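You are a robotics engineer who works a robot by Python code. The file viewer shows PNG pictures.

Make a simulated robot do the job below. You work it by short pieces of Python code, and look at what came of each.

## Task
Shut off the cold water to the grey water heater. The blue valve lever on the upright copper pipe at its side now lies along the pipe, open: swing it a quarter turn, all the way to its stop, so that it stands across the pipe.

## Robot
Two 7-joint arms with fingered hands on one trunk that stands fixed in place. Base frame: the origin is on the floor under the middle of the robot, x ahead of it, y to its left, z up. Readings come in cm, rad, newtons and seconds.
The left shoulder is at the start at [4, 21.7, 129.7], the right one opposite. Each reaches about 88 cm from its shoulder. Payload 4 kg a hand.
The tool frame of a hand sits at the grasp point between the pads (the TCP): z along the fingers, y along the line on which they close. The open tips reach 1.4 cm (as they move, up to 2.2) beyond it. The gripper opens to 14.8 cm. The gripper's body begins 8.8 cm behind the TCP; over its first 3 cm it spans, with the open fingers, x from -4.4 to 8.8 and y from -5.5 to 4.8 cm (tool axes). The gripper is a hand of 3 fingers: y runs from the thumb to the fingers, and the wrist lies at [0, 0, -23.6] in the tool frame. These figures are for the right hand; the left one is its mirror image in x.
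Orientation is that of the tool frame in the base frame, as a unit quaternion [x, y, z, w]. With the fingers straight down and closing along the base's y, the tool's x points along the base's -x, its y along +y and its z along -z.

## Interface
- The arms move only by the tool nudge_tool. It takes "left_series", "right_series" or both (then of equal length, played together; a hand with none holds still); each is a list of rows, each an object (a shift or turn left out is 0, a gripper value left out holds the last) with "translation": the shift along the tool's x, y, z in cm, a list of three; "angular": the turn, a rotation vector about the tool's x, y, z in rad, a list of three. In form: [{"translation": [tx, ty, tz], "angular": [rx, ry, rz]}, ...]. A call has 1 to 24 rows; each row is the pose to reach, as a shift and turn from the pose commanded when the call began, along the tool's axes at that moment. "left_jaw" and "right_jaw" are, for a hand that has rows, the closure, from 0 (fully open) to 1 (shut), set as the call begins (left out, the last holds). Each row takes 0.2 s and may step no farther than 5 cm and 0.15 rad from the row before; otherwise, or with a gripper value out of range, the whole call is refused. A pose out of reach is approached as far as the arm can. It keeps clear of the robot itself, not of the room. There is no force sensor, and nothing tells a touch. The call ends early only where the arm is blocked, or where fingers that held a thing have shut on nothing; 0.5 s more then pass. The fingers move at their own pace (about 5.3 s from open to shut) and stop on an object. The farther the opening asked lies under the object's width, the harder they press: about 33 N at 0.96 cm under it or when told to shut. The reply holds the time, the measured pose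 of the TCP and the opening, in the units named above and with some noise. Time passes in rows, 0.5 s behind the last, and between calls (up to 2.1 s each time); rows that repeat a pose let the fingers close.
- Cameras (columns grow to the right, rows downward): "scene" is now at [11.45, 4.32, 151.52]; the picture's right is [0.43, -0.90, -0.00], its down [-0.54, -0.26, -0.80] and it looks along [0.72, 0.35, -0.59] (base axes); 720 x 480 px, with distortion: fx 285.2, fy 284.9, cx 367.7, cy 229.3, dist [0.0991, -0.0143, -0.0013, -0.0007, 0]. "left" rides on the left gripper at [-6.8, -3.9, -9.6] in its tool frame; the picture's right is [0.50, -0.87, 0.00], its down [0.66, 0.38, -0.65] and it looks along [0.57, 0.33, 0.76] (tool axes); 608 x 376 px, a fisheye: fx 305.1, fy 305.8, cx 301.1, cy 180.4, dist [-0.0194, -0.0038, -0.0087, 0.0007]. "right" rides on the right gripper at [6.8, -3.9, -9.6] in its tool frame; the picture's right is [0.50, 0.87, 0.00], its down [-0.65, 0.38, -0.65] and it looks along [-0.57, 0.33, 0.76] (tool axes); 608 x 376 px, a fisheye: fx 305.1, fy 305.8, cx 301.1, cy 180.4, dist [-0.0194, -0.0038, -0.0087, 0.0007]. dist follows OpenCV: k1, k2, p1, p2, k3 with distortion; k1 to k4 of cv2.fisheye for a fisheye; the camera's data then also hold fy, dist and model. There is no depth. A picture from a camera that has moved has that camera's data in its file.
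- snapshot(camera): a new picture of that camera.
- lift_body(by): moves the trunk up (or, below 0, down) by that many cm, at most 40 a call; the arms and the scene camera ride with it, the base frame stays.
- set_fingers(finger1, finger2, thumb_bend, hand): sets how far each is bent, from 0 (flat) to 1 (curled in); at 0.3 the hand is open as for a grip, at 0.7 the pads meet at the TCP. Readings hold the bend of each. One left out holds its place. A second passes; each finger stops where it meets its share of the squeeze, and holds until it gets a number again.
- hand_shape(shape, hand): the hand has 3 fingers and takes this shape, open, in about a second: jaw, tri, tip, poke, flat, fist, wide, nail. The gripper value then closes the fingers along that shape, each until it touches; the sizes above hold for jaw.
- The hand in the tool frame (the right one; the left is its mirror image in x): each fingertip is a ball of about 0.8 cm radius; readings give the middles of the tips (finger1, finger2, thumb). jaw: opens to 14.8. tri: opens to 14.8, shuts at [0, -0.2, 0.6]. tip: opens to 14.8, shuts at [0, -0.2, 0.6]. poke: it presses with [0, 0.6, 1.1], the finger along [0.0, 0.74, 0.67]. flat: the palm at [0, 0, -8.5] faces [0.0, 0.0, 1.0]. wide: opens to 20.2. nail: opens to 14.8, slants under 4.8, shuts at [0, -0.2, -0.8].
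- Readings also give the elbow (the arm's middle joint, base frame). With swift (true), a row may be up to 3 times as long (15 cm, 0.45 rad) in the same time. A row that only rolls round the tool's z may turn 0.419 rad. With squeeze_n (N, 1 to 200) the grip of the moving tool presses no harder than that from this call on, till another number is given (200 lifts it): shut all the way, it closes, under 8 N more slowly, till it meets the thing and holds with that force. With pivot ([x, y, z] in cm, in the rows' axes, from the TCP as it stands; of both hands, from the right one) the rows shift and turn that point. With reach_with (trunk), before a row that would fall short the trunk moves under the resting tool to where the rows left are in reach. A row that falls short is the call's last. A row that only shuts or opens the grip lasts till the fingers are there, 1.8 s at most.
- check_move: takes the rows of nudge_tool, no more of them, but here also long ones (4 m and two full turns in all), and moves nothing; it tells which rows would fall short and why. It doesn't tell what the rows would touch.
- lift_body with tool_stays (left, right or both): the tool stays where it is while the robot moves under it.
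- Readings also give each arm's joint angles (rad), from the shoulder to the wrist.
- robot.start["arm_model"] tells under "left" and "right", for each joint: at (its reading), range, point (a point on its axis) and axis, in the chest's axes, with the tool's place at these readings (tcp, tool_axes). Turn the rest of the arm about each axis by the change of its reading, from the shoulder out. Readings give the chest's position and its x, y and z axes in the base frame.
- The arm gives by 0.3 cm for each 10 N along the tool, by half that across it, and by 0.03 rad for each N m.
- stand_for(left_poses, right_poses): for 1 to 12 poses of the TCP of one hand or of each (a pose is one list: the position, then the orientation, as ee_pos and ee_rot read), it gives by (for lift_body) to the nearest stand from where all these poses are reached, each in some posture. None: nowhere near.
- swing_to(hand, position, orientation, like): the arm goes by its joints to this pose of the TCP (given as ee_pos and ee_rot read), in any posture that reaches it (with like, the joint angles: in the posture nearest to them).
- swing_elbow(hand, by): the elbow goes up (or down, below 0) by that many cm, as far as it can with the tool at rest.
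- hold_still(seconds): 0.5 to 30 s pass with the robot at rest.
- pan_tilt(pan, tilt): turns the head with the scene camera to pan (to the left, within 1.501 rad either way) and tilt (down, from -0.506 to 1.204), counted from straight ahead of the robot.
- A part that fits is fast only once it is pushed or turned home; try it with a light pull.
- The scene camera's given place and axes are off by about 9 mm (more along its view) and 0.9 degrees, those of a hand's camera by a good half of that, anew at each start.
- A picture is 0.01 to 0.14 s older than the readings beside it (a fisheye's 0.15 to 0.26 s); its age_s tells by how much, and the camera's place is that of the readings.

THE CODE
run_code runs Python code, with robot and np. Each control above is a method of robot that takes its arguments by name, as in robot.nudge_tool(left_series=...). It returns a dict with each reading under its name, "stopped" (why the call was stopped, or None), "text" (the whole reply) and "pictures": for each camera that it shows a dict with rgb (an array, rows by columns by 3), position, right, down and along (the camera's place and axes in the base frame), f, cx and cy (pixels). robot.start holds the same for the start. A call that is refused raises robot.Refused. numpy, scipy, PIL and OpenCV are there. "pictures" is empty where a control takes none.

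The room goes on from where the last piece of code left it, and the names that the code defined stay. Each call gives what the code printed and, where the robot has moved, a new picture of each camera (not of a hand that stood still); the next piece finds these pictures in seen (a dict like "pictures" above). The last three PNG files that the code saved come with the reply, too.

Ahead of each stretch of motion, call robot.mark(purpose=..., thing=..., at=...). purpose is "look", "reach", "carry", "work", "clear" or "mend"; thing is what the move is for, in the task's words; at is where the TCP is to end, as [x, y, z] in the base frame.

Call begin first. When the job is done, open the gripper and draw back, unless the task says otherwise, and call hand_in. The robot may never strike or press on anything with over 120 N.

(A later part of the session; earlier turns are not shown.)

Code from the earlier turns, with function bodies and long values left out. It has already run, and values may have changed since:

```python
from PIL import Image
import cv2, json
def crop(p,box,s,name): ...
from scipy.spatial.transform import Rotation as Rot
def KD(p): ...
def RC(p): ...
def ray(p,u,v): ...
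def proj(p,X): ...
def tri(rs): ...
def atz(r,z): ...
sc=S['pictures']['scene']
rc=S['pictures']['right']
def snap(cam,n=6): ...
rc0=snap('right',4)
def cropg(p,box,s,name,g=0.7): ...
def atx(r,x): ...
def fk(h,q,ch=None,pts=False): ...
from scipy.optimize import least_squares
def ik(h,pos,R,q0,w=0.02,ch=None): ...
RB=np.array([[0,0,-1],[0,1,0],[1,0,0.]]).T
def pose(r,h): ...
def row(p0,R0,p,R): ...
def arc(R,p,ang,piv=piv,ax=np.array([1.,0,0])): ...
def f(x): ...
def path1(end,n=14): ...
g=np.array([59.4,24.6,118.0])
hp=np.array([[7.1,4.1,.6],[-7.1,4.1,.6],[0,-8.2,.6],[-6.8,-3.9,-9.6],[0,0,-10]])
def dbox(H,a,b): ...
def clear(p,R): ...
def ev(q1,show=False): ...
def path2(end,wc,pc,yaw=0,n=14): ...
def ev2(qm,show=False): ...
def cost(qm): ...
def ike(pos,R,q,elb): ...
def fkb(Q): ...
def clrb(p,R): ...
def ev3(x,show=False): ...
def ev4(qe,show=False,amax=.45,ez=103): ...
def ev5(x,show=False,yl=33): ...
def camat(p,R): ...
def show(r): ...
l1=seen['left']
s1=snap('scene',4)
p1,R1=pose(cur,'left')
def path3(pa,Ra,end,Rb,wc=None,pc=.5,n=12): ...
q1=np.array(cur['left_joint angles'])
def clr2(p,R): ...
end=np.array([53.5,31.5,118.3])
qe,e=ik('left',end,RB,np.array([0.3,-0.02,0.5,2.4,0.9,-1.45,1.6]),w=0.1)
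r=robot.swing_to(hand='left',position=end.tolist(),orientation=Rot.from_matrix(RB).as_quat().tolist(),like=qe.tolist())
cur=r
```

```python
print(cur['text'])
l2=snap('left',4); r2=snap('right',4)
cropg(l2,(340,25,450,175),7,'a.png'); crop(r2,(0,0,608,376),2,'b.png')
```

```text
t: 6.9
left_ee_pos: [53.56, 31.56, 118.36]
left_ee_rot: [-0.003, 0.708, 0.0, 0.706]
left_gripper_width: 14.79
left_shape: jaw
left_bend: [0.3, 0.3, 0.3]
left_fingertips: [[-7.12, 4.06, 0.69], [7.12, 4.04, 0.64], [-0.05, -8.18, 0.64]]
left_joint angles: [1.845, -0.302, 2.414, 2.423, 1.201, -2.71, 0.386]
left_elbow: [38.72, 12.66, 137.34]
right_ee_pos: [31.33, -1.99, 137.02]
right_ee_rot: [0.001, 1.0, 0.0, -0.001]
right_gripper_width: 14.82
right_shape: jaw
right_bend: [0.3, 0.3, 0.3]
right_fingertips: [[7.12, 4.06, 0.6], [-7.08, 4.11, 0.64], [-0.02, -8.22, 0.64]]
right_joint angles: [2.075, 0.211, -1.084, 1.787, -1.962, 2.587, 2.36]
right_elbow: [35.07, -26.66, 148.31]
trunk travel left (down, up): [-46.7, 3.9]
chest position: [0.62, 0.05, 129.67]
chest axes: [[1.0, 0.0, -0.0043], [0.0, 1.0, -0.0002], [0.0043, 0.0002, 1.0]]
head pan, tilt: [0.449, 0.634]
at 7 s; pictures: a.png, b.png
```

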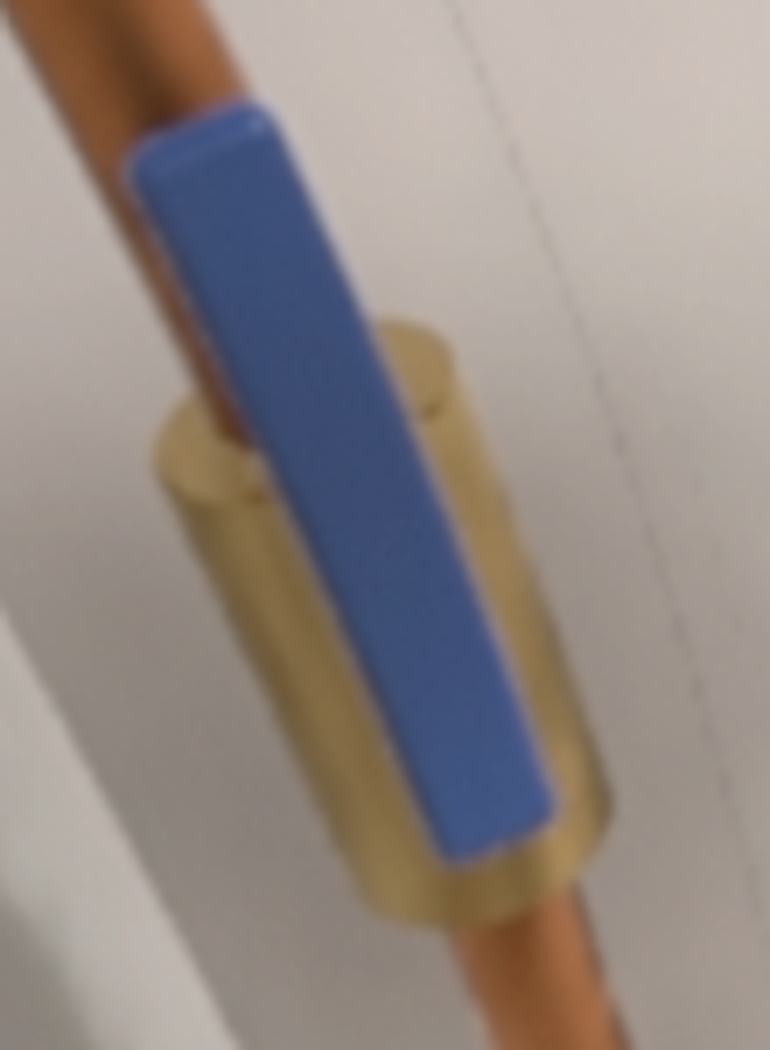

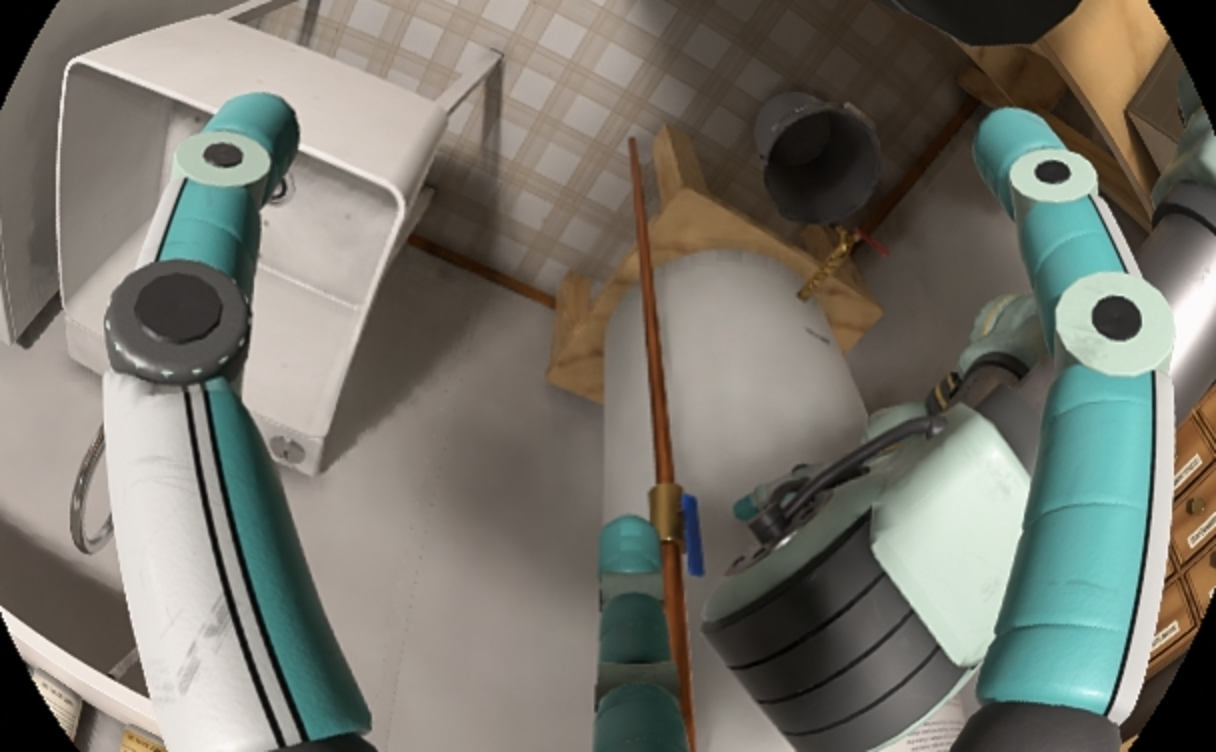

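```python
def c2(x,y): return (340+x/7-.5+0,25+y/7-.5)
def cs(x,y): return (365+x/16-.5,190+y/16-.5)
def cr(x,y): return (310+x/14-.5,230+y/14-.5)
print('top',tri([ray(l2,*c2(203,138)),ray(s1,*cs(330,135)),ray(rc0,*cr(532,790))]))
print('top l+r',tri([ray(l2,*c2(203,138)),ray(rc0,*cr(532,790))]),'l+s',tri([ray(l2,*c2(203,138)),ray(s1,*cs(330,135))]))
print('bot',tri([ray(l2,*c2(503,845)),ray(s1,*cs(295,638)),ray(rc0,*cr(490,240))]))
print('body',tri([ray(l2,*c2(400,635)),ray(s1,*cs(395,490)),ray(rc0,*cr(335,400))]))
print('body l+r',tri([ray(l2,*c2(400,635)),ray(rc0,*cr(335,400))]),'l+s',tri([ray(l2,*c2(400,635)),ray(s1,*cs(395,490))]))
for n,uv in dict(tl=(140,185),tr=(278,120),bl=(445,870),br=(563,815)).items(): print(n,atx(ray(l2,*c2(*uv)),64))
print('pipe',[ (lambda o,d:(o[:2],d[1]/d[0]))(*ray(l2,*uv)) for uv in[c2(103,0),c2(562,1045),(437,225),(452,285)]])
print('knob',tri([ray(l1,278,98),ray(rc,450,249),ray(l2,178,315)]),tri([ray(l1,229,45),ray(rc,455,282),ray(l2,123,267)]))
```

```text
top (array([ 64.007,  26.178, 118.425]), [np.float64(0.3340490872332737), np.float64(0.7927830335360291), np.float64(0.5419715872276287)])
top l+r (array([ 63.65 ,  26.534, 118.496]), [np.float64(0.1373891938964711), np.float64(0.13738919389649387)]) l+s (array([ 66.231,  26.26 , 117.365]), [np.float64(0.12452963668175165), np.float64(0.12452963668175038)])
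bot (array([ 63.587,  26.233, 109.488]), [np.float64(0.4166114349654047), np.float64(0.8075068837581562), np.float64(0.4361893222781677)])
body (array([ 67.693,  26.247, 109.846]), [np.float64(0.33488022439754966), np.float64(0.7665797717199299), np.float64(0.4632859474093309)])
body l+r (array([ 67.36 ,  26.575, 109.922]), [np.float64(0.0065081631596559985), np.float64(0.0065081631596409445)]) l+s (array([ 70.394,  26.452, 108.071]), [np.float64(0.0896109916225887), np.float64(0.08961099162259827)])
tl [ 64.     27.227 118.071]
tr [ 64.     25.707 118.094]
bl [ 64.     27.295 108.812]
br [ 64.     25.706 108.874]
pipe [(array([43.92, 27.67]), np.float64(-0.047350585008884144)), (array([43.92, 27.67]), np.float64(-0.048399654600703265)), (array([43.92, 27.67]), np.float64(-0.04978267110593067)), (array([43.92, 27.67]), np.float64(-0.03903315964169596))]
knob (array([ 58.508,  59.777, 102.415]), [np.float64(0.13864343897049833), np.float64(0.46324550688930116), np.float64(0.5461216693306288)]) (array([ 59.903,  59.189, 112.299]), [np.float64(0.17787019818829414), np.float64(0.46249986407907806), np.float64(0.47086671205162983)])
at 7 s; pictures: none, as the robot has not moved
```

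```python
p2,R2=pose(cur,'left'); piv=np.array([64.1,26.5,110.0])
def tilt(pitch_up,yaw_right): return Rot.from_rotvec([0,0,-np.radians(yaw_right)]).as_matrix()@Rot.from_rotvec([0,-np.radians(pitch_up),0]).as_matrix()@RB
for pu in(0,5,10,15,20):
  for yr in(0,4,8):
    R=tilt(pu,yr); gg=piv+[0,0,5.5]-R@np.array([0,-.53,.9])
    P=[(gg-4*R[:,2],R),(gg,R)]+[arc(R,gg,a,piv) for a in np.linspace(0,1.63,13)[1:]]
    print(pu,yr,robot.check_move(left_series=[row(p2,R2,*x) for x in P])['text'].split('\n')[0][:170])
```

```text
0 0 left hand would fall short: row 3, 4, 5, 6, 7, 8, 9, 10, 11, 12, 13, 14 (row 3: the arm would meet the other arm; short by 0.6 cm and 0.122 rad; another posture of the ar
0 4 left hand would fall short: row 3, 5, 6, 7, 8, 9, 10, 11, 12, 13, 14 (row 3: the arm would meet the other arm; short by 0.3 cm and 0.052 rad; another posture of the arm r
0 8 left hand would fall short: row 4, 6, 7, 8, 9, 10, 11, 12, 13, 14 (row 4: the arm would meet the other arm; short by 0.6 cm and 0.105 rad; another posture of the arm reac
5 0 left hand would fall short: row 2, 3, 4, 5, 6, 7, 8, 9, 10, 11, 12, 13, 14 (row 2: the arm would meet the other arm; short by 1.6 cm and 0.0 rad; another posture of the a
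5 4 left hand would fall short: row 5, 6, 7, 8, 9, 10, 11, 12, 13, 14 (row 5: the arm would meet the other arm; short by 0.5 cm and 0.087 rad; another posture of the arm reac
5 8 left hand would fall short: row 6, 7, 8, 9, 10, 11, 12, 13, 14 (row 6: the arm would meet the other arm; short by 0.3 cm and 0.052 rad; another posture of the arm reaches
10 0 every row is in reach
10 4 left hand would fall short: row 11, 12, 13, 14 (row 11: the arm would meet the other arm; short by 0.3 cm and 0.052 rad; another posture of the arm reaches the last pose;
10 8 left hand would fall short: row 10, 11, 12, 13, 14 (row 10: the arm would meet the other arm; short by 0.5 cm and 0.087 rad; another posture of the arm reaches the last p
15 0 every row is in reach
15 4 every row is in reach
15 8 left hand would fall short: row 14 (row 14: the arm would meet the other arm; short by 0.4 cm and 0.087 rad; another posture of the arm reaches the last pose; with reach_
20 0 every row is in reach
20 4 every row is in reach
20 8 every row is in reach
at 7 s; pictures: scene
```

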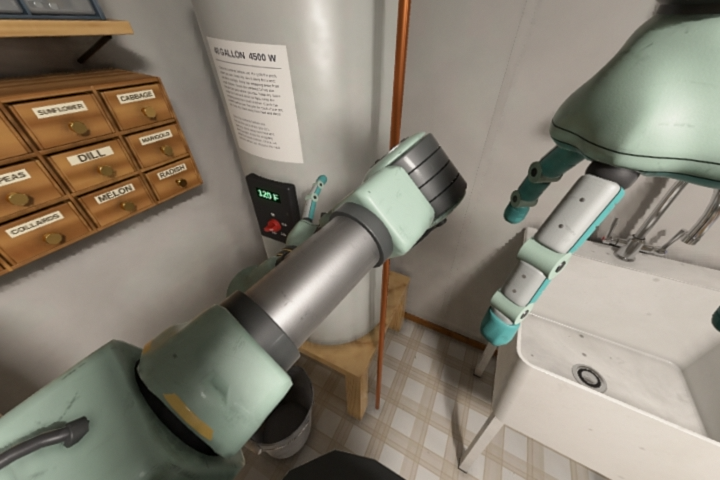

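```python
Rg=tilt(13,0.5); gg=piv+[0,0,5.4]-Rg@np.array([0,-.53,.9]); pre=gg-4.2*Rg[:,2]
cmd=(end.copy(),RB.copy())
def lin(a,b,n,ease=True):
    rv=Rot.from_matrix(a[1].T@b[1]).as_rotvec(); out=[]
    for i in range(1,n+1):
        s=i/n; s=0.5*s+0.5*s*s*(3-2*s) if ease else s
        out.append((a[0]+(b[0]-a[0])*s,a[1]@Rot.from_rotvec(rv*s).as_matrix()))
    return out
def chk(P): return robot.check_move(left_series=[row(*cmd,*x) for x in P])['text'].split('\n')[0]
def go(P,**kw):
    global cmd,cur
    cur=robot.nudge_tool(left_series=[row(*cmd,*x) for x in P],**kw); cmd=P[-1]; show(cur)
    p,R=pose(cur,'left'); print('err',p-cmd[0],Rot.from_matrix(R@cmd[1].T).as_rotvec()); print('tips',p+np.array(cur['left_fingertips'])@R.T); return cur
P=lin(cmd,(pre,Rg),14)
c=chk(P+[(gg,Rg)]+[arc(Rg,gg,a,piv) for a in np.linspace(0,1.68,9)[1:]]); print(c,pre,gg)
if c.startswith('every'):
    robot.mark(purpose='reach',thing='blue valve lever',at=gg.tolist())
    go(P,left_jaw=0.68)
```

```text
every row is in reach [ 59.136  27.073 114.253] [ 63.228  27.038 115.198]
None 10.1
left_ee_pos [59.09, 27.14, 114.17]
left_ee_rot [0.003, 0.624, -0.003, 0.782]
left_gripper_width 4.8
left_bend [0.58, 0.57, 0.57]
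left_fingertips [[-2.71, 1.51, 0.6], [2.82, 1.63, 0.49], [-0.06, -3.23, 0.6]]
left_joint angles [1.674, -0.375, 2.548, 2.094, 1.449, -2.573, 0.222]
left_elbow [38.74, 9.94, 130.71]
chest position [0.56, -0.01, 129.69]
err [-0.046  0.067 -0.083] [0.001 0.003 0.   ]
tips [[ 59.086  28.647 116.947]
 [ 60.207  28.763 111.531]
 [ 59.634  23.905 114.359]]
at 10 s; pictures: scene, left
```

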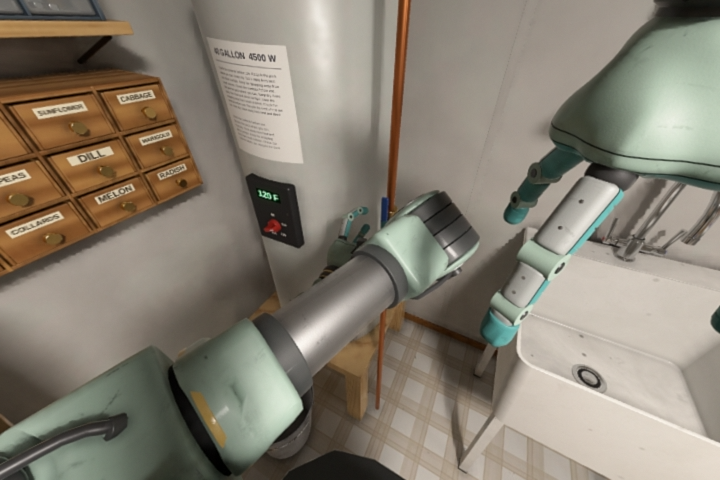

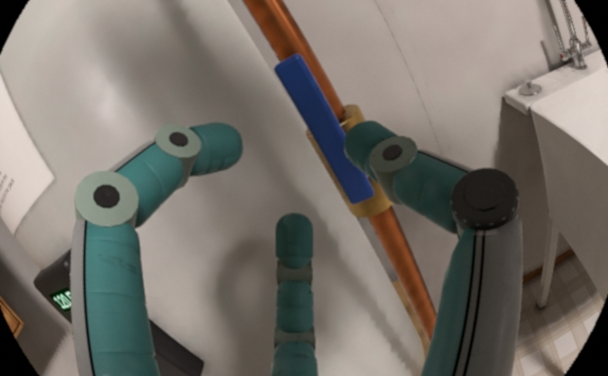

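```python
l3=snap('left',4); st3=cur
def overlay(p,box,s,name,pts=(),lines=(),g=.7):
    a=(255*(p['rgb']/255.)**g).astype(np.uint8)
    im=Image.fromarray(a).crop(box); im=np.array(im.resize((im.width*s,im.height*s),Image.BICUBIC))
    T=lambda X:((proj(p,X)-box[:2]+.5)*s).round().astype(np.int32)
    if len(pts):
        for u in T(pts): cv2.circle(im,tuple(int(v) for v in u),4,(255,0,0),-1)
    for L in lines: cv2.polylines(im,[T(L)],False,(0,255,0),1,cv2.LINE_AA)
    Image.fromarray(im).save(name)
p,R=pose(cur,'left'); tips=p+np.array(cur['left_fingertips'])@R.T
overlay(l3,(260,40,410,230),6,'a.png')
overlay(l3,(180,40,420,270),4,'b.png',tips)
print(l3['position'])
```

```text
[ 48.26  23.12 118.72]
at 10 s; pictures: a.png, b.png
```

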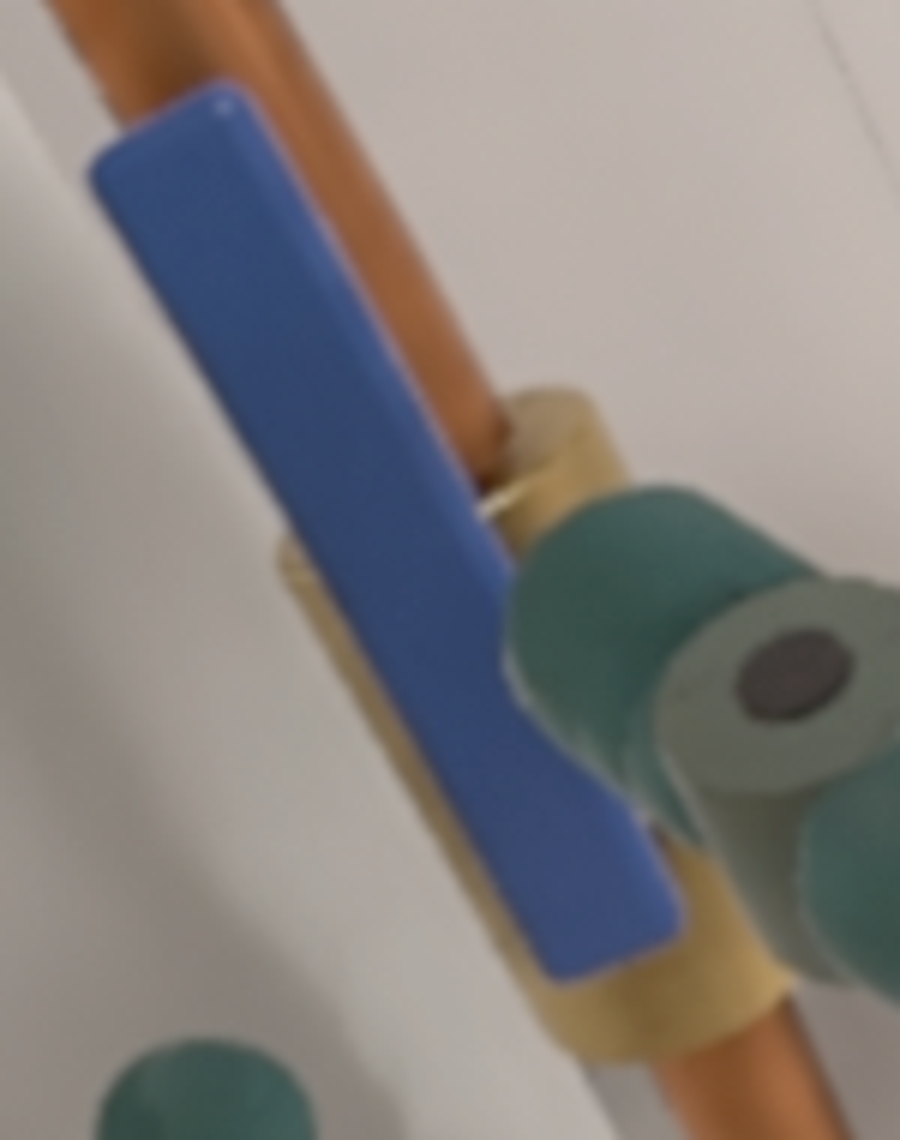

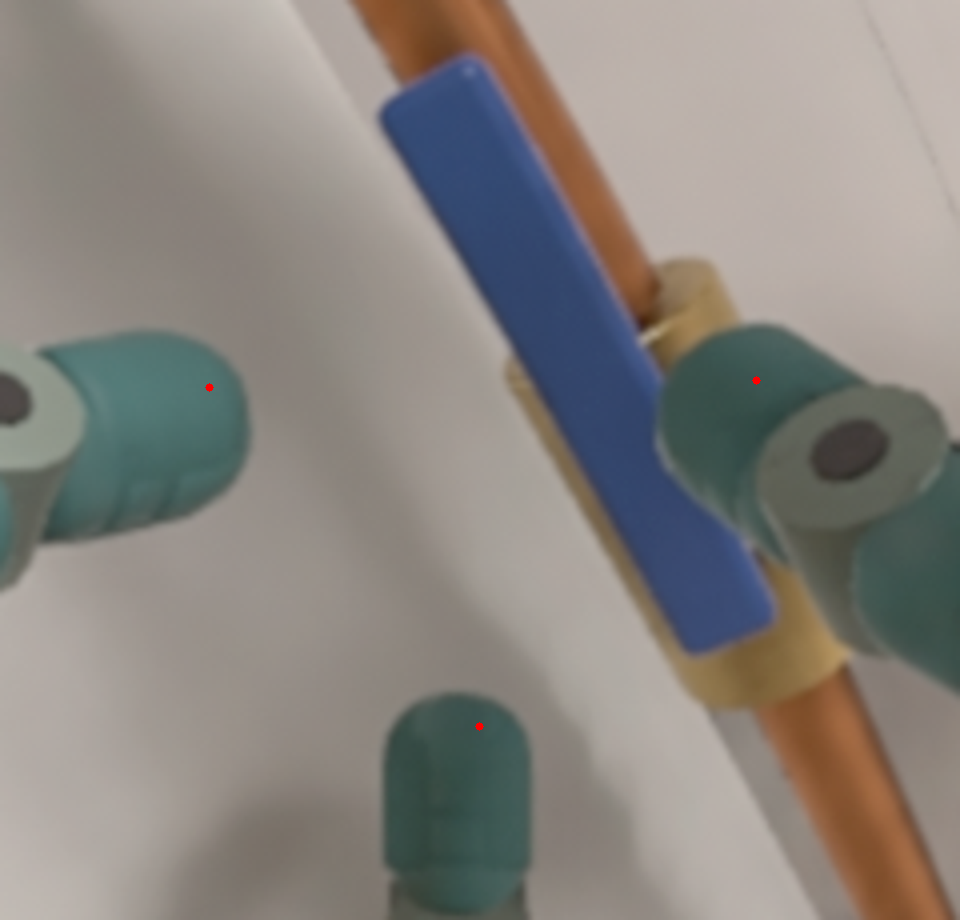

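```python
def blue_contour(p,box,s=4,step=12):
    a=cv2.resize(p['rgb'][box[1]:box[3],box[0]:box[2]].astype(np.float32),None,fx=s,fy=s,interpolation=cv2.INTER_CUBIC)
    b=a[...,2]-a[...,0]; m=(b>15).astype(np.uint8)
    cn=max(cv2.findContours(m,cv2.RETR_EXTERNAL,cv2.CHAIN_APPROX_NONE)[0],key=len)[:,0].astype(float)
    from scipy.ndimage import map_coordinates as mc
    out=[];n=len(cn);c=cn.mean(0)
    for i in range(0,n,step):
        t=cn[(i+5)%n]-cn[i-5];t/=np.linalg.norm(t);nn=np.array([t[1],-t[0]]); nn*=np.sign(nn@(cn[i]-c))
        d=np.linspace(-2.2*s,2.2*s,45);pts=cn[i]+d[:,None]*nn;v=mc(b,[pts[:,1],pts[:,0]],order=1,mode='nearest')
        h=(v[0]+v[-1])/2;k=np.argmax(v<h);out.append((pts[k]+.5)/s-.5+box[:2])
    return np.array(out)
def c3(x,y): return (260+x/6-.5,40+y/6-.5)
def c3b(x,y): return (180+x/4-.5,40+y/4-.5)
B2=blue_contour(l2,(340,25,450,175)); B3=blue_contour(l3,(260,40,410,230)); B3=B3[~((B3[:,0]>c3(495,0)[0]+(np.maximum(0,B3[:,1]-c3(0,700)[1]))*.6)&(B3[:,1]>c3(0,560)[1])&(B3[:,1]<c3(0,830)[1]))]
BR=blue_contour(rc0,(325,235,365,300),step=20)
def dirs(p,U): return np.array([RC(p).T@ray(p,*u)[1] for u in U])
body2=[c2(*u) for u in[(152,460),(172,412),(200,565),(280,730),(350,880),(385,920),(440,930),(520,912),(590,860),(613,810),(560,655),(500,490),(453,355),(410,320)]]
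body3=[c3(*u) for u in[(277,560),(350,695),(450,865),(540,1022),(580,1057),(640,1062),(720,1040),(785,998),(625,468),(590,402),(545,386)]]
pipe2=[c2(*u) for u in[(25,50),(100,195),(180,360),(220,40),(470,985),(495,1040),(592,925),(628,1025)]]
pipe3=[c3(*u) for u in[(55,20),(105,105),(295,20),(380,185),(480,365),(665,1095),(810,1040),(850,1120)]]
rim2=[c2(*u) for u in[(200,503),(255,502),(432,410)]]; rim3=[c3(*u) for u in[(495,508),(560,462),(297,577)]]
tipuv=[c3b(168,416),c3b(457,765),c3b(745,412)]
def sd_box(X,c,h,yaw,r=.2,ang=0):
    Y=(X-c)@Rot.from_rotvec([0,0,yaw]).as_matrix(); q=np.abs(Y)-(np.array(h)-r)
    return np.linalg.norm(np.maximum(q,0),axis=-1)+np.minimum(q.max(-1),0)-r
def sd_cyl(X,c,R,H):
    q=np.stack([np.linalg.norm(X[...,:2]-c[:2],axis=-1)-R,np.abs(X[...,2]-c[2])-H],-1)
    return np.linalg.norm(np.maximum(q,0),axis=-1)+np.minimum(q.max(-1),0)
def camfix(p,e):
    c=dict(p);M=RC(p)@Rot.from_rotvec(e[3:6]).as_matrix();c['position']=np.array(p['position'])+RC(p)@e[:3];c['right'],c['down'],c['along']=M.T;return c
def tang(c,D,sd,ctr):
    W=D@RC(c).T;t0=np.linalg.norm(ctr-c['position']);t=np.linspace(t0-7,t0+7,400)
    return sd(c['position']+W[:,None]*t[None,:,None]).min(1)
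DD={k:dirs(p,U) for k,(p,U) in dict(B2=(l2,B2),B3=(l3,B3),BR=(rc0,BR),b2=(l2,body2),b3=(l3,body3),p2=(l2,pipe2),p3=(l3,pipe3),r2=(l2,rim2),r3=(l3,rim3)).items()}
def resid(x):
    px,py,bz,bR,bH,pR,off,yaw,lz,hx,hy,hz=x[:12];e=x[12:18];er=x[18:24];e2=x[24:30]
    bc=np.array([px,py,bz]);lcn=np.array([px-off*np.cos(yaw),py-off*np.sin(yaw),lz])
    C2=camfix(camfix(l2,e),e2);C3=camfix(l3,e);CR=camfix(rc0,er);out=[]
    fb=lambda X:sd_box(X,lcn,[hx,hy,hz],yaw)
    out+=[tang(C2,DD['B2'],fb,lcn)/.08,tang(C3,DD['B3'],fb,lcn)/.07,tang(CR,DD['BR'],fb,lcn)/.15]
    for C,k in((C2,'2'),(C3,'3')):
        out+=[tang(C,DD['b'+k],lambda X:sd_cyl(X,bc,bR,bH),bc)/.06,tang(C,DD['p'+k],lambda X:sd_cyl(X,bc,pR,99),bc)/.06]
        W=DD['r'+k]@RC(C).T;t=np.linspace(10,35,1500);X=C['position']+W[:,None]*t[None,:,None]
        out.append(np.hypot(np.linalg.norm(X[...,:2]-bc[:2],axis=-1)-bR,X[...,2]-bz-bH).min(1)/.1)
    out.append((proj(C3,tips)-tipuv).ravel()/2)
    sg=np.array([.3,.3,.4,.006,.006,.006]); out+=[e/sg,er/sg,e2/np.array([.05,.05,.05,.002,.002,.002])]
    return np.concatenate(out)
x0=np.r_[67.4,26.5,109.9,2,3.4,1.1,3.4,0,113.7,.35,.8,4.6,np.zeros(18)]
s=least_squares(resid,x0,loss='soft_l1',x_scale=np.r_[np.ones(7),.1,np.ones(4),[1,1,1,.02,.02,.02]*3],diff_step=None,max_nfev=60); X=s.x
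sd=np.sqrt(np.diag(np.linalg.inv(s.jac.T@s.jac)))
for n,v,e in zip('px py bz bR bH pR off yaw lz hx hy hz'.split(),X,sd): print(n,round(v,3),round(e,3))
print(X[12:].reshape(3,6),s.cost,len(s.fun)); EL=X[12:18]; ER=X[18:24]
print(proj(camfix(l3,EL),tips)-tipuv)
print('stem',atx(ray(camfix(rc0,ER),*cr(410,335)),X[0]-2.4))
```

```text
px 68.532 0.363
py 25.979 0.118
bz 109.791 0.177
bR 2.015 0.033
bH 3.548 0.051
pR 1.058 0.023
off 3.718 0.146
yaw 0.004 0.008
lz 113.68 0.136
hx 0.335 0.055
hy 0.787 0.016
hz 4.73 0.071
[[ 0.222 -0.26   0.343  0.008  0.001  0.004]
 [-0.592  0.029  0.009  0.    -0.01   0.003]
 [ 0.104 -0.145 -0.03   0.005  0.001  0.001]] 21.01151618849008 260
[[ 2.176  0.823]
 [ 0.67  -1.087]
 [-1.319 -0.664]]
stem [ 66.132  25.586 109.861]
at 10 s; pictures: none, as the robot has not moved
```

```python
piv=np.array([64.75,26.0,109.8])
for pu in(13,14,15,16):
    Rg=tilt(pu,0.5); gg=piv+[0.2,0,5.6]-Rg@np.array([0,-.5,.6])
    P=lin(cmd,(gg,Rg),7); c=chk(P+[arc(Rg,gg,a,piv) for a in np.linspace(0,1.7,13)[1:]]); print(pu,c,gg)
    if c.startswith('every'): break
if c.startswith('every'):
    robot.mark(purpose='reach',thing='blue valve lever',at=gg.tolist())
    go(P); l4=snap('left',4); st4=cur
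    def levlines(piv,ang,hx=.335,hy=.787,z0=-.85,z1=8.6):
        Q=Rot.from_rotvec([ang,0,0]).as_matrix();out=[]
        for x in(-hx,hx):
            c=np.array([[x,-hy,z0],[x,hy,z0],[x,hy,z1],[x,-hy,z1],[x,-hy,z0]])
            out.append(piv+np.concatenate([np.linspace(c[i],c[i+1],8) for i in range(4)])@Q.T)
        return out
    p,R=pose(cur,'left'); tips4=p+np.array(cur['left_fingertips'])@R.T
    overlay(camfix(l4,EL),(180,60,420,310),4,'a.png',tips4,levlines(piv,0))
```

```text
13 every row is in reach [ 64.37   26.505 115.265]
None 12.6
left_ee_pos [64.25, 26.51, 115.19]
left_ee_rot [0.003, 0.624, -0.003, 0.782]
left_gripper_width 4.8
left_bend [0.58, 0.57, 0.57]
left_fingertips [[-2.71, 1.51, 0.6], [2.82, 1.63, 0.49], [-0.06, -3.23, 0.6]]
left_joint angles [1.717, -0.37, 2.548, 1.934, 1.154, -2.232, -0.094]
left_elbow [38.62, 9.97, 132.49]
chest position [0.61, 0.02, 130.01]
err [-0.12   0.005 -0.075] [0.001 0.003 0.   ]
tips [[ 64.246  28.017 117.967]
 [ 65.367  28.133 112.551]
 [ 64.794  23.275 115.379]]
at 13 s; pictures: scene, left, a.png
```

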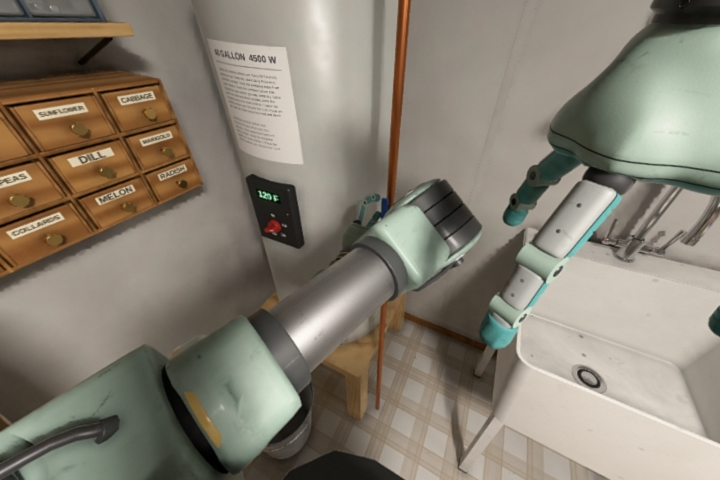

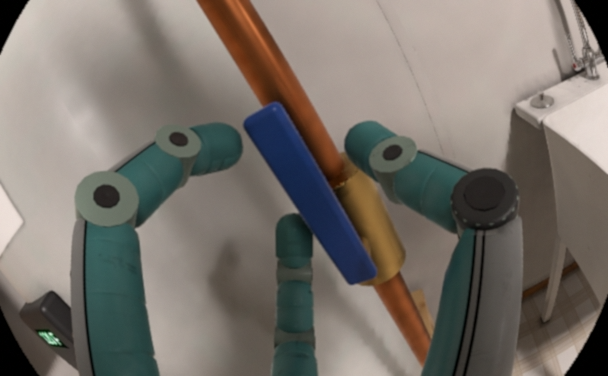

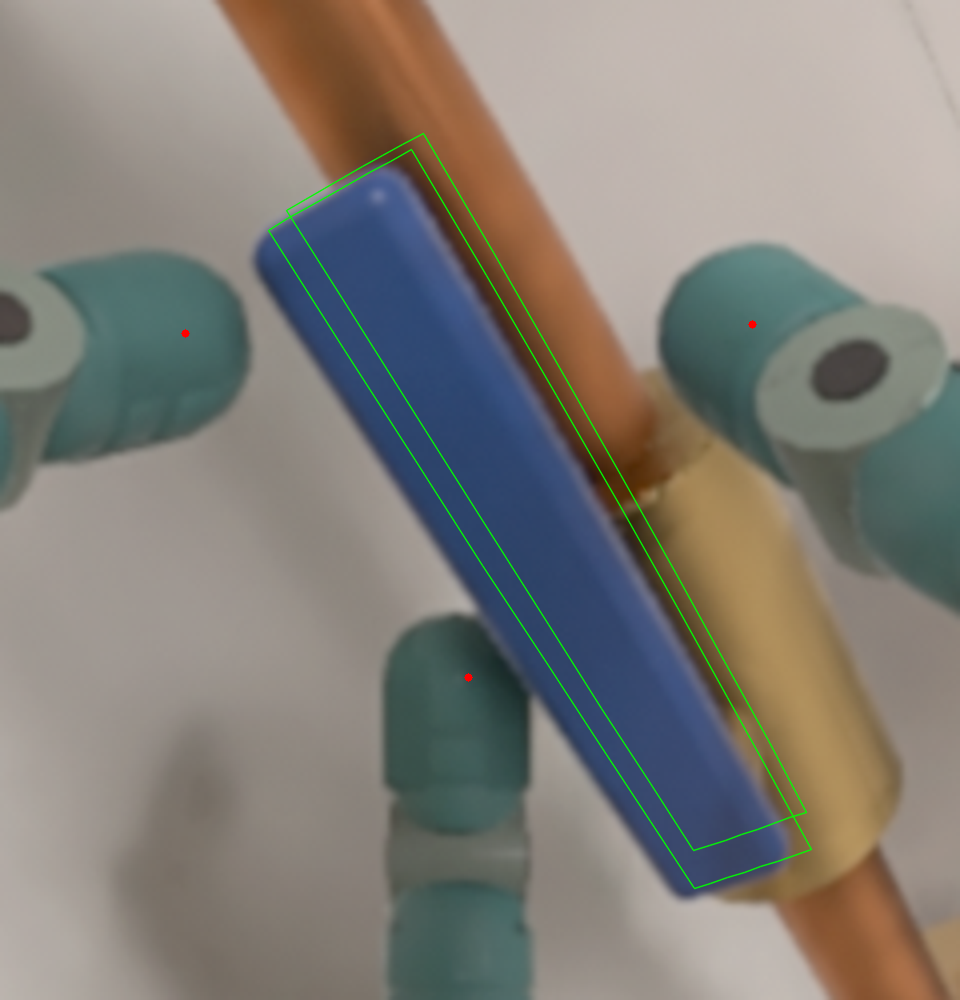

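```python
def c4(x,y): return (180+x/4-.5,60+y/4-.5)
B4=blue_contour(l4,(230,90,390,295),step=16); B4=B4[~((B4[:,0]<318)&(B4[:,1]>208))&~((B4[:,0]<252)&(B4[:,1]>122))]
body4=[c4(*u) for u in[(735,897),(780,902),(840,880),(885,835),(902,775),(870,680),(830,600),(790,520),(650,370)]]
pipe4=[c4(*u) for u in[(228,20),(320,165),(438,20),(540,200),(630,370),(790,930),(828,990),(892,875),(945,985)]]
rim4=[c4(*u) for u in[(650,497),(705,452)]]
DD.update(B4=dirs(l4,B4),b4=dirs(l4,body4),p4=dirs(l4,pipe4),r4=dirs(l4,rim4))
for L,st in((l3,st3),(l4,st4)):
    p,R=pose(st,'left'); print(R.T@(L['position']-p))
def resid(x):
    px,py,bz,bR,bH,pR,off,yaw,lz,hx,hy,hz=x[:12];e=x[12:18];er=x[18:24];e2=x[24:30];e3=x[30:36]
    bc=np.array([px,py,bz]);lcn=np.array([px-off*np.cos(yaw),py-off*np.sin(yaw),lz])
    C2=camfix(camfix(l2,e),e2);C3=camfix(camfix(l3,e),e3);C4=camfix(l4,e);CR=camfix(rc0,er);out=[]
    fb=lambda X:sd_box(X,lcn,[hx,hy,hz],yaw)
    out+=[tang(C2,DD['B2'],fb,lcn)/.08,tang(C3,DD['B3'],fb,lcn)/.07,tang(C4,DD['B4'],fb,lcn)/.06,tang(CR,DD['BR'],fb,lcn)/.15]
    for C,k in((C2,'2'),(C3,'3'),(C4,'4')):
        out+=[tang(C,DD['b'+k],lambda X:sd_cyl(X,bc,bR,bH),bc)/.06,tang(C,DD['p'+k],lambda X:sd_cyl(X,bc,pR,99),bc)/.06]
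        W=DD['r'+k]@RC(C).T;t=np.linspace(10,35,1500);X=C['position']+W[:,None]*t[None,:,None]
        out.append(np.hypot(np.linalg.norm(X[...,:2]-bc[:2],axis=-1)-bR,X[...,2]-bz-bH).min(1)/.1)
    out.append((proj(C4,tips4)-tipuv).ravel()/2)
    sg=np.array([.3,.3,.4,.006,.006,.006]); s2=np.array([.06,.06,.06,.002,.002,.002]); out+=[e/sg,er/sg,e2/s2,e3/s2]
    return np.concatenate(out)
s=least_squares(resid,np.r_[X[:30],np.zeros(6)],loss='soft_l1',x_scale=np.r_[np.ones(7),.1,np.ones(4),[1,1,1,.02,.02,.02]*4],max_nfev=60); X=s.x
sd=np.sqrt(np.diag(np.linalg.inv(s.jac.T@s.jac)))
for n,v,e in zip('px py bz bR bH pR off yaw lz hx hy hz'.split(),X,sd): print(n,round(v,3),round(e,3))
print(X[12:].reshape(4,6),s.cost,len(s.fun)); EL=X[12:18]; ER=X[18:24]
print(proj(camfix(l4,EL),tips4)-tipuv)
piv=np.array([X[0]-X[6],X[1]-X[6]*X[7],X[2]]); print(piv)
overlay(camfix(l4,EL),(180,60,420,310),4,'a.png',tips4,levlines(piv,0,X[9],X[10],X[8]-X[11]-X[2],X[8]+X[11]-X[2]))
```

```text
[-6.836 -4.107 -9.516]
[-6.837 -3.976 -9.476]
px 68.124 0.207
py 26.088 0.086
bz 109.856 0.102
bR 1.995 0.018
bH 3.484 0.031
pR 1.029 0.015
off 3.791 0.074
yaw 0.008 0.006
lz 113.773 0.097
hx 0.356 0.033
hy 0.763 0.009
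hz 4.61 0.033
[[ 0.345 -0.356  0.373  0.005 -0.     0.004]
 [-0.357 -0.009  0.071  0.001 -0.007  0.002]
 [ 0.062 -0.05  -0.013  0.001  0.001  0.001]
 [-0.228  0.163 -0.022 -0.001 -0.    -0.   ]] 25.323356124880725 375
[[ 1.415  0.727]
 [ 0.518 -0.848]
 [-0.75  -0.602]]
[ 64.333  26.058 109.856]
at 13 s; pictures: a.png
```

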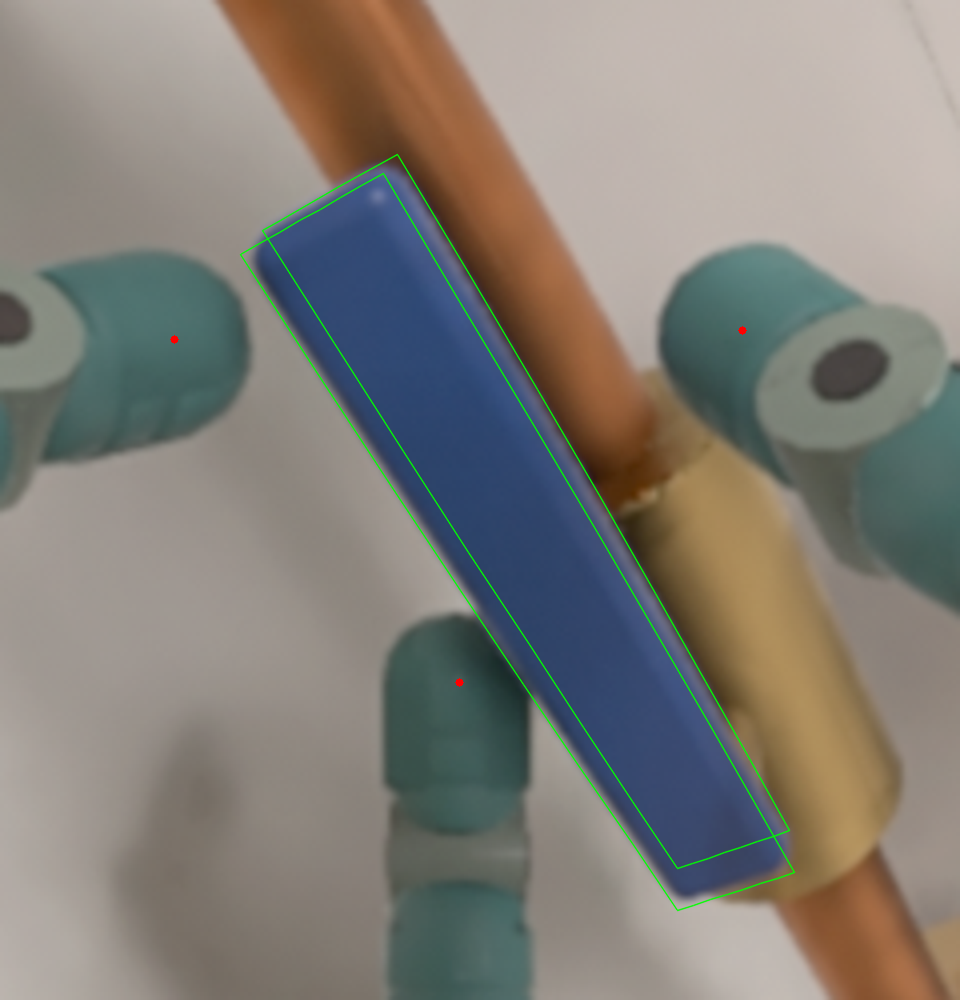

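```python
gg=cmd[0]+[-0.22,0.03,0]
robot.mark(purpose='reach',thing='blue valve lever',at=gg.tolist())
P=[(gg,Rg),(gg,Rg)]
go(P,left_jaw=1.0)
l5=snap('left',2); p,R=pose(cur,'left'); tips5=p+np.array(cur['left_fingertips'])@R.T
LV=(X[9],X[10],X[8]-X[11]-X[2],X[8]+X[11]-X[2])
overlay(camfix(l5,EL),(180,60,420,310),4,'a.png',tips5,levlines(piv,0,*LV))
```

```text
None 13.5
left_ee_pos [64.1, 26.5, 115.19]
left_ee_rot [0.003, 0.624, -0.003, 0.782]
left_gripper_width 2.76
left_bend [0.62, 0.62, 0.64]
left_fingertips [[-1.94, 1.17, 0.64], [2.02, 1.2, 0.58], [0.04, -2.04, 0.7]]
left_joint angles [1.716, -0.37, 2.548, 1.939, 1.161, -2.243, -0.086]
left_elbow [38.86, 10.15, 132.53]
chest position [0.61, 0.02, 130.01]
err [-0.05  -0.035 -0.075] [0.001 0.003 0.   ]
tips [[ 64.303  27.666 117.225]
 [ 65.124  27.693 113.35 ]
 [ 64.774  24.454 115.304]]
at 14 s; pictures: scene, left, a.png
```

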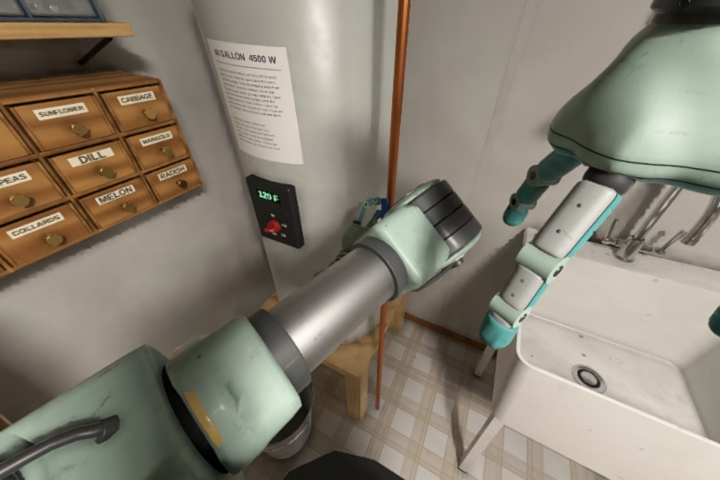

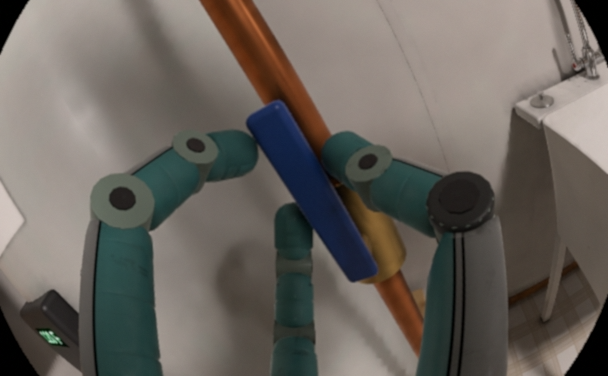

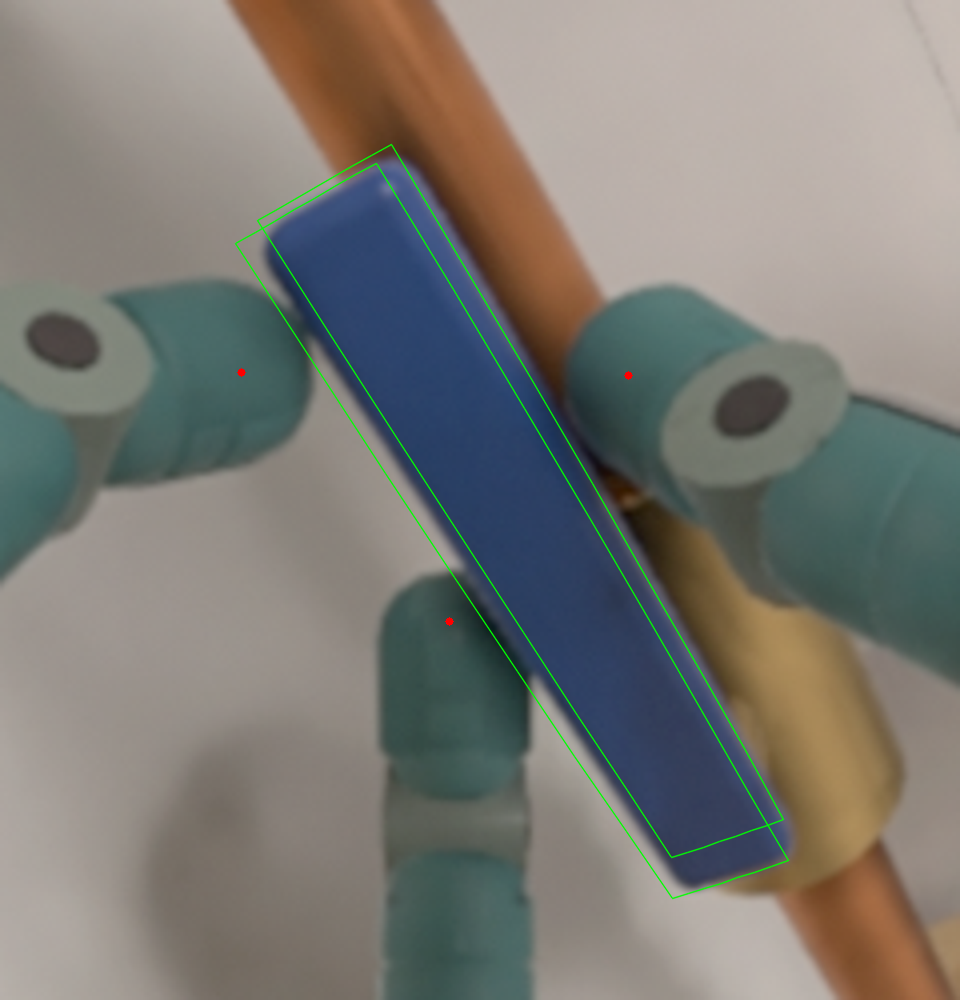

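```python
G0=(cmd[0].copy(),cmd[1].copy()); pivc=piv+[0,0.02,0.07]
def at(a): return arc(G0[1],G0[0],a,pivc)
robot.mark(purpose='work',thing='blue valve lever',at=at(np.pi/2)[0].tolist())
go([at(a) for a in(.02,.06,.10,.14)]); ang=.14
def look(ang):
    global l5,tips5
    l5=snap('left',2); p,R=pose(cur,'left'); tips5=p+np.array(cur['left_fingertips'])@R.T
    pl=[np.linspace([X[0],X[1],100],[X[0],X[1],125],20)]
    overlay(camfix(l5,EL),(180,60,440,320),4,'a.png',tips5,levlines(piv,ang,*LV)+pl)
look(ang)
```

```text
None 15.0
left_ee_pos [64.3, 26.3, 115.42]
left_ee_rot [0.055, 0.62, 0.043, 0.781]
left_gripper_width 1.86
left_bend [0.72, 0.7, 0.64]
left_fingertips [[-0.22, 0.88, 0.2], [0.66, 0.77, 0.46], [-0.06, -1.62, 0.36]]
left_joint angles [1.695, -0.4, 2.494, 1.937, 1.162, -2.234, -0.178]
left_elbow [38.56, 9.22, 132.04]
chest position [0.76, 0.24, 129.86]
err [0.15  0.514 0.143] [-0.    -0.003  0.007]
tips [[ 64.446  27.135 115.8  ]
 [ 64.899  27.137 114.994]
 [ 64.635  24.676 115.333]]
at 15 s; pictures: scene, left, a.png
```

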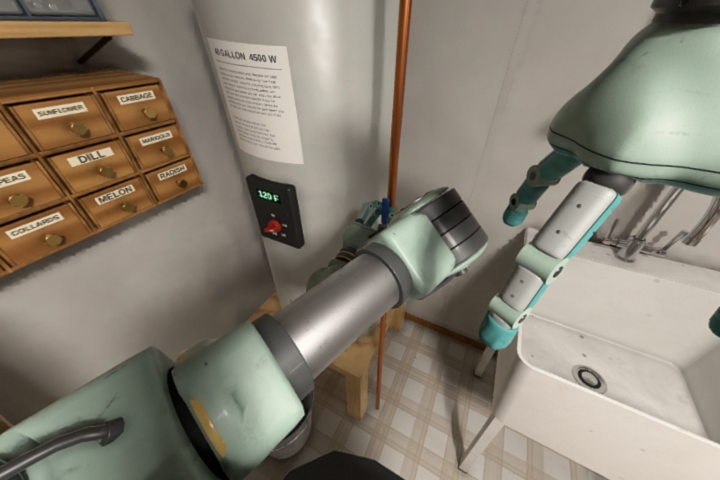

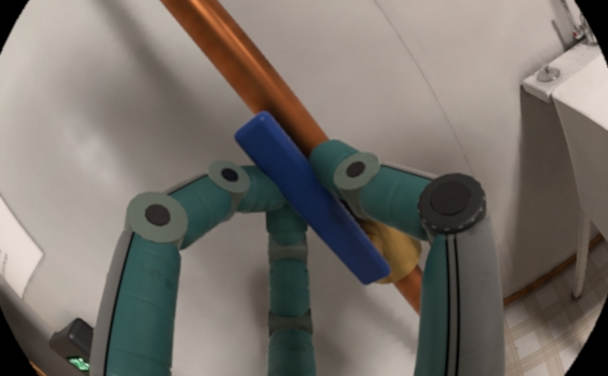

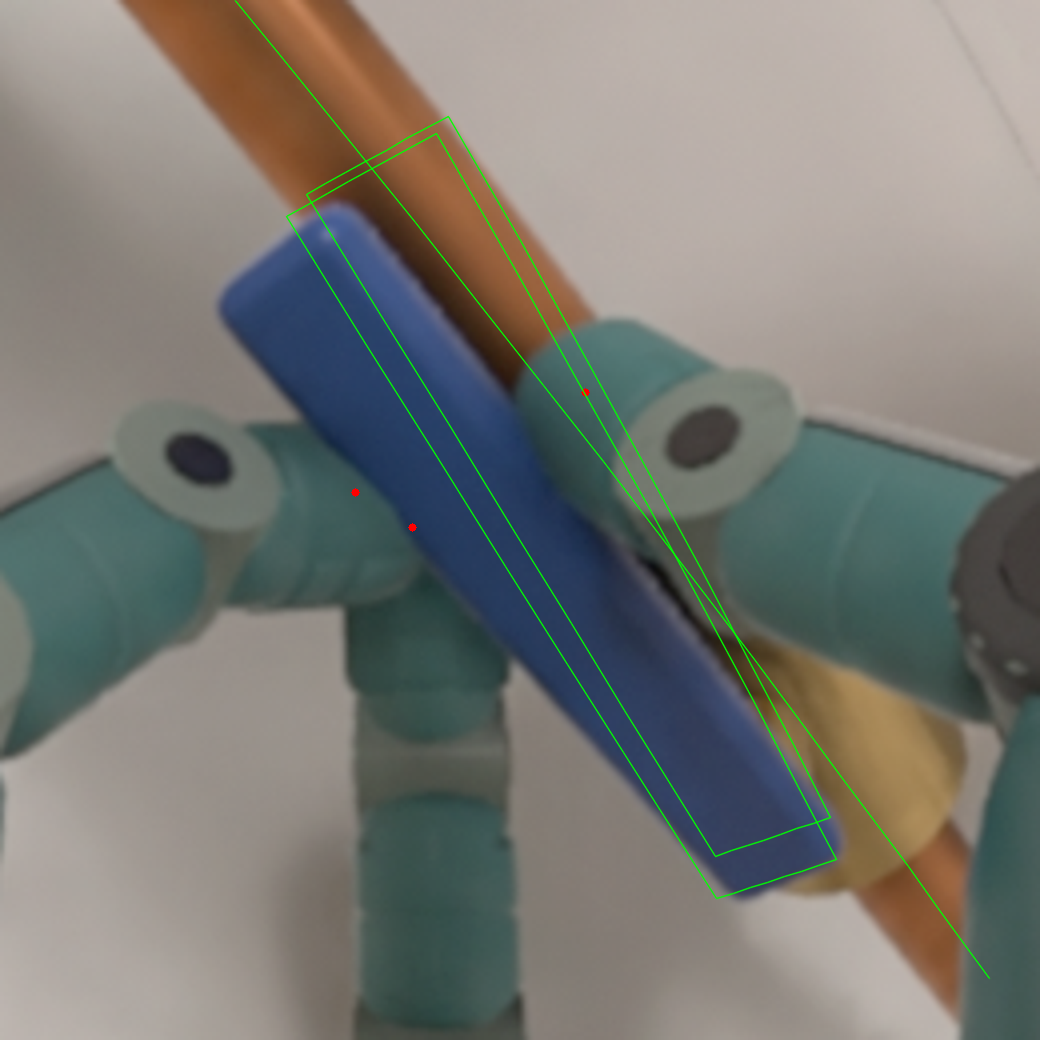

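```python
def fitang(L,a0,box=(200,70,430,320),cam=None):
    C=camfix(L,EL) if cam is None else cam; B=blue_contour(L,box,step=10); D=dirs(L,B)
    def f(x):
        Q=Rot.from_rotvec([x[0],0,0]).as_matrix(); pv=piv+x[1:4]
        sdv=lambda Y:sd_box((Y-pv)@Q,np.array([0,0,X[8]-X[2]]),X[9:12],0)
        return np.r_[tang(C,D,sdv,pv+Q@[0,0,4])/.03,x[1:4]/.15]
    s=least_squares(f,[a0,0,0,0],loss='cauchy',x_scale=[.1,1,1,1]); return np.degrees(s.x[0]),s.x[1:],np.median(np.abs(s.fun))
print(fitang(l4,0),fitang(l5,0))
print(chk([at(a) for a in np.linspace(0,-1.7,13)]))
print(cur['text'])
```

```text
(np.float64(0.025222665424617773), array([-0.012,  0.002,  0.008]), np.float64(0.24618930346282514)) (np.float64(0.05958109657107363), array([-0.078, -0.025, -0.154]), np.float64(3.1608565447330523))
every row is in reach
t: 15.0
left_ee_pos: [64.3, 26.3, 115.42]
left_ee_rot: [0.055, 0.62, 0.043, 0.781]
left_gripper_width: 1.86
left_shape: jaw
left_bend: [0.72, 0.7, 0.64]
left_fingertips: [[-0.22, 0.88, 0.2], [0.66, 0.77, 0.46], [-0.06, -1.62, 0.36]]
left_joint angles: [1.695, -0.4, 2.494, 1.937, 1.162, -2.234, -0.178]
left_elbow: [38.56, 9.22, 132.04]
right_ee_pos: [31.38, -1.85, 137.01]
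right_ee_rot: [0.001, 1.0, -0.001, -0.001]
right_gripper_width: 14.82
right_shape: jaw
right_bend: [0.3, 0.3, 0.3]
right_fingertips: [[7.12, 4.06, 0.6], [-7.08, 4.11, 0.64], [-0.02, -8.22, 0.64]]
right_joint angles: [2.066, 0.209, -1.077, 1.799, -1.963, 2.585, 2.374]
right_elbow: [35.38, -26.48, 148.49]
left joints allow a turn about the tool's z of: [2.793, -3.142]
trunk travel left (down, up): [-46.7, 3.9]
chest position: [0.76, 0.24, 129.86]
chest axes: [[1.0, 0.0002, -0.0056], [-0.0002, 1.0, -0.0017], [0.0056, 0.0017, 1.0]]
head pan, tilt: [0.449, 0.634]
at 15 s; pictures: scene
```

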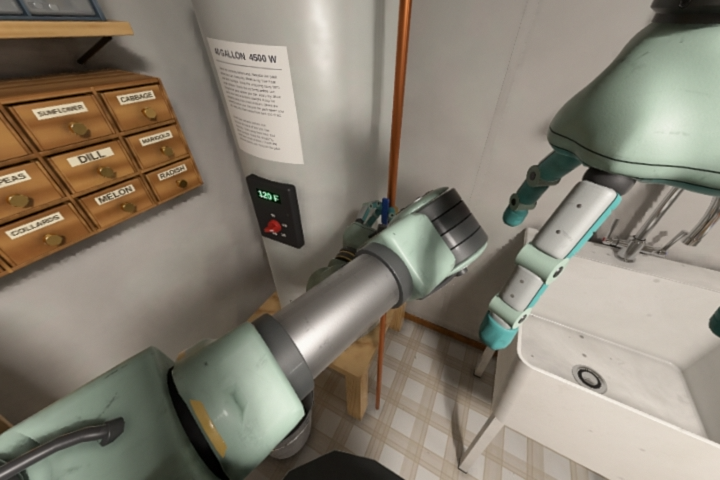

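```python
robot.mark(purpose='work',thing='blue valve lever',at=at(-np.pi/2)[0].tolist())
go([at(a) for a in(.08,0.0,-.06,-.11,-.16)]); ang=-.16
look(ang); print(fitang(l5,-.08))
```

```text
None 16.7
left_ee_pos [64.6, 27.06, 115.02]
left_ee_rot [-0.056, 0.621, -0.053, 0.78]
left_gripper_width 1.86
left_bend [0.72, 0.72, 0.63]
left_fingertips [[-0.63, 0.27, 0.25], [0.38, 0.35, 0.17], [0.01, -2.01, 0.49]]
left_joint angles [1.735, -0.361, 2.567, 1.941, 1.15, -2.21, 0.031]
left_elbow [38.9, 10.27, 132.95]
chest position [0.98, -0.08, 129.46]
err [ 0.45  -0.32  -0.104] [ 0.006  0.001 -0.005]
tips [[ 64.707  27.428 115.641]
 [ 64.855  27.352 114.638]
 [ 65.053  25.083 115.427]]
(np.float64(-0.6227236637719042), array([-0.152,  0.009, -0.038]), np.float64(1.0281095256530848))
at 17 s; pictures: scene, right, left, a.png
```

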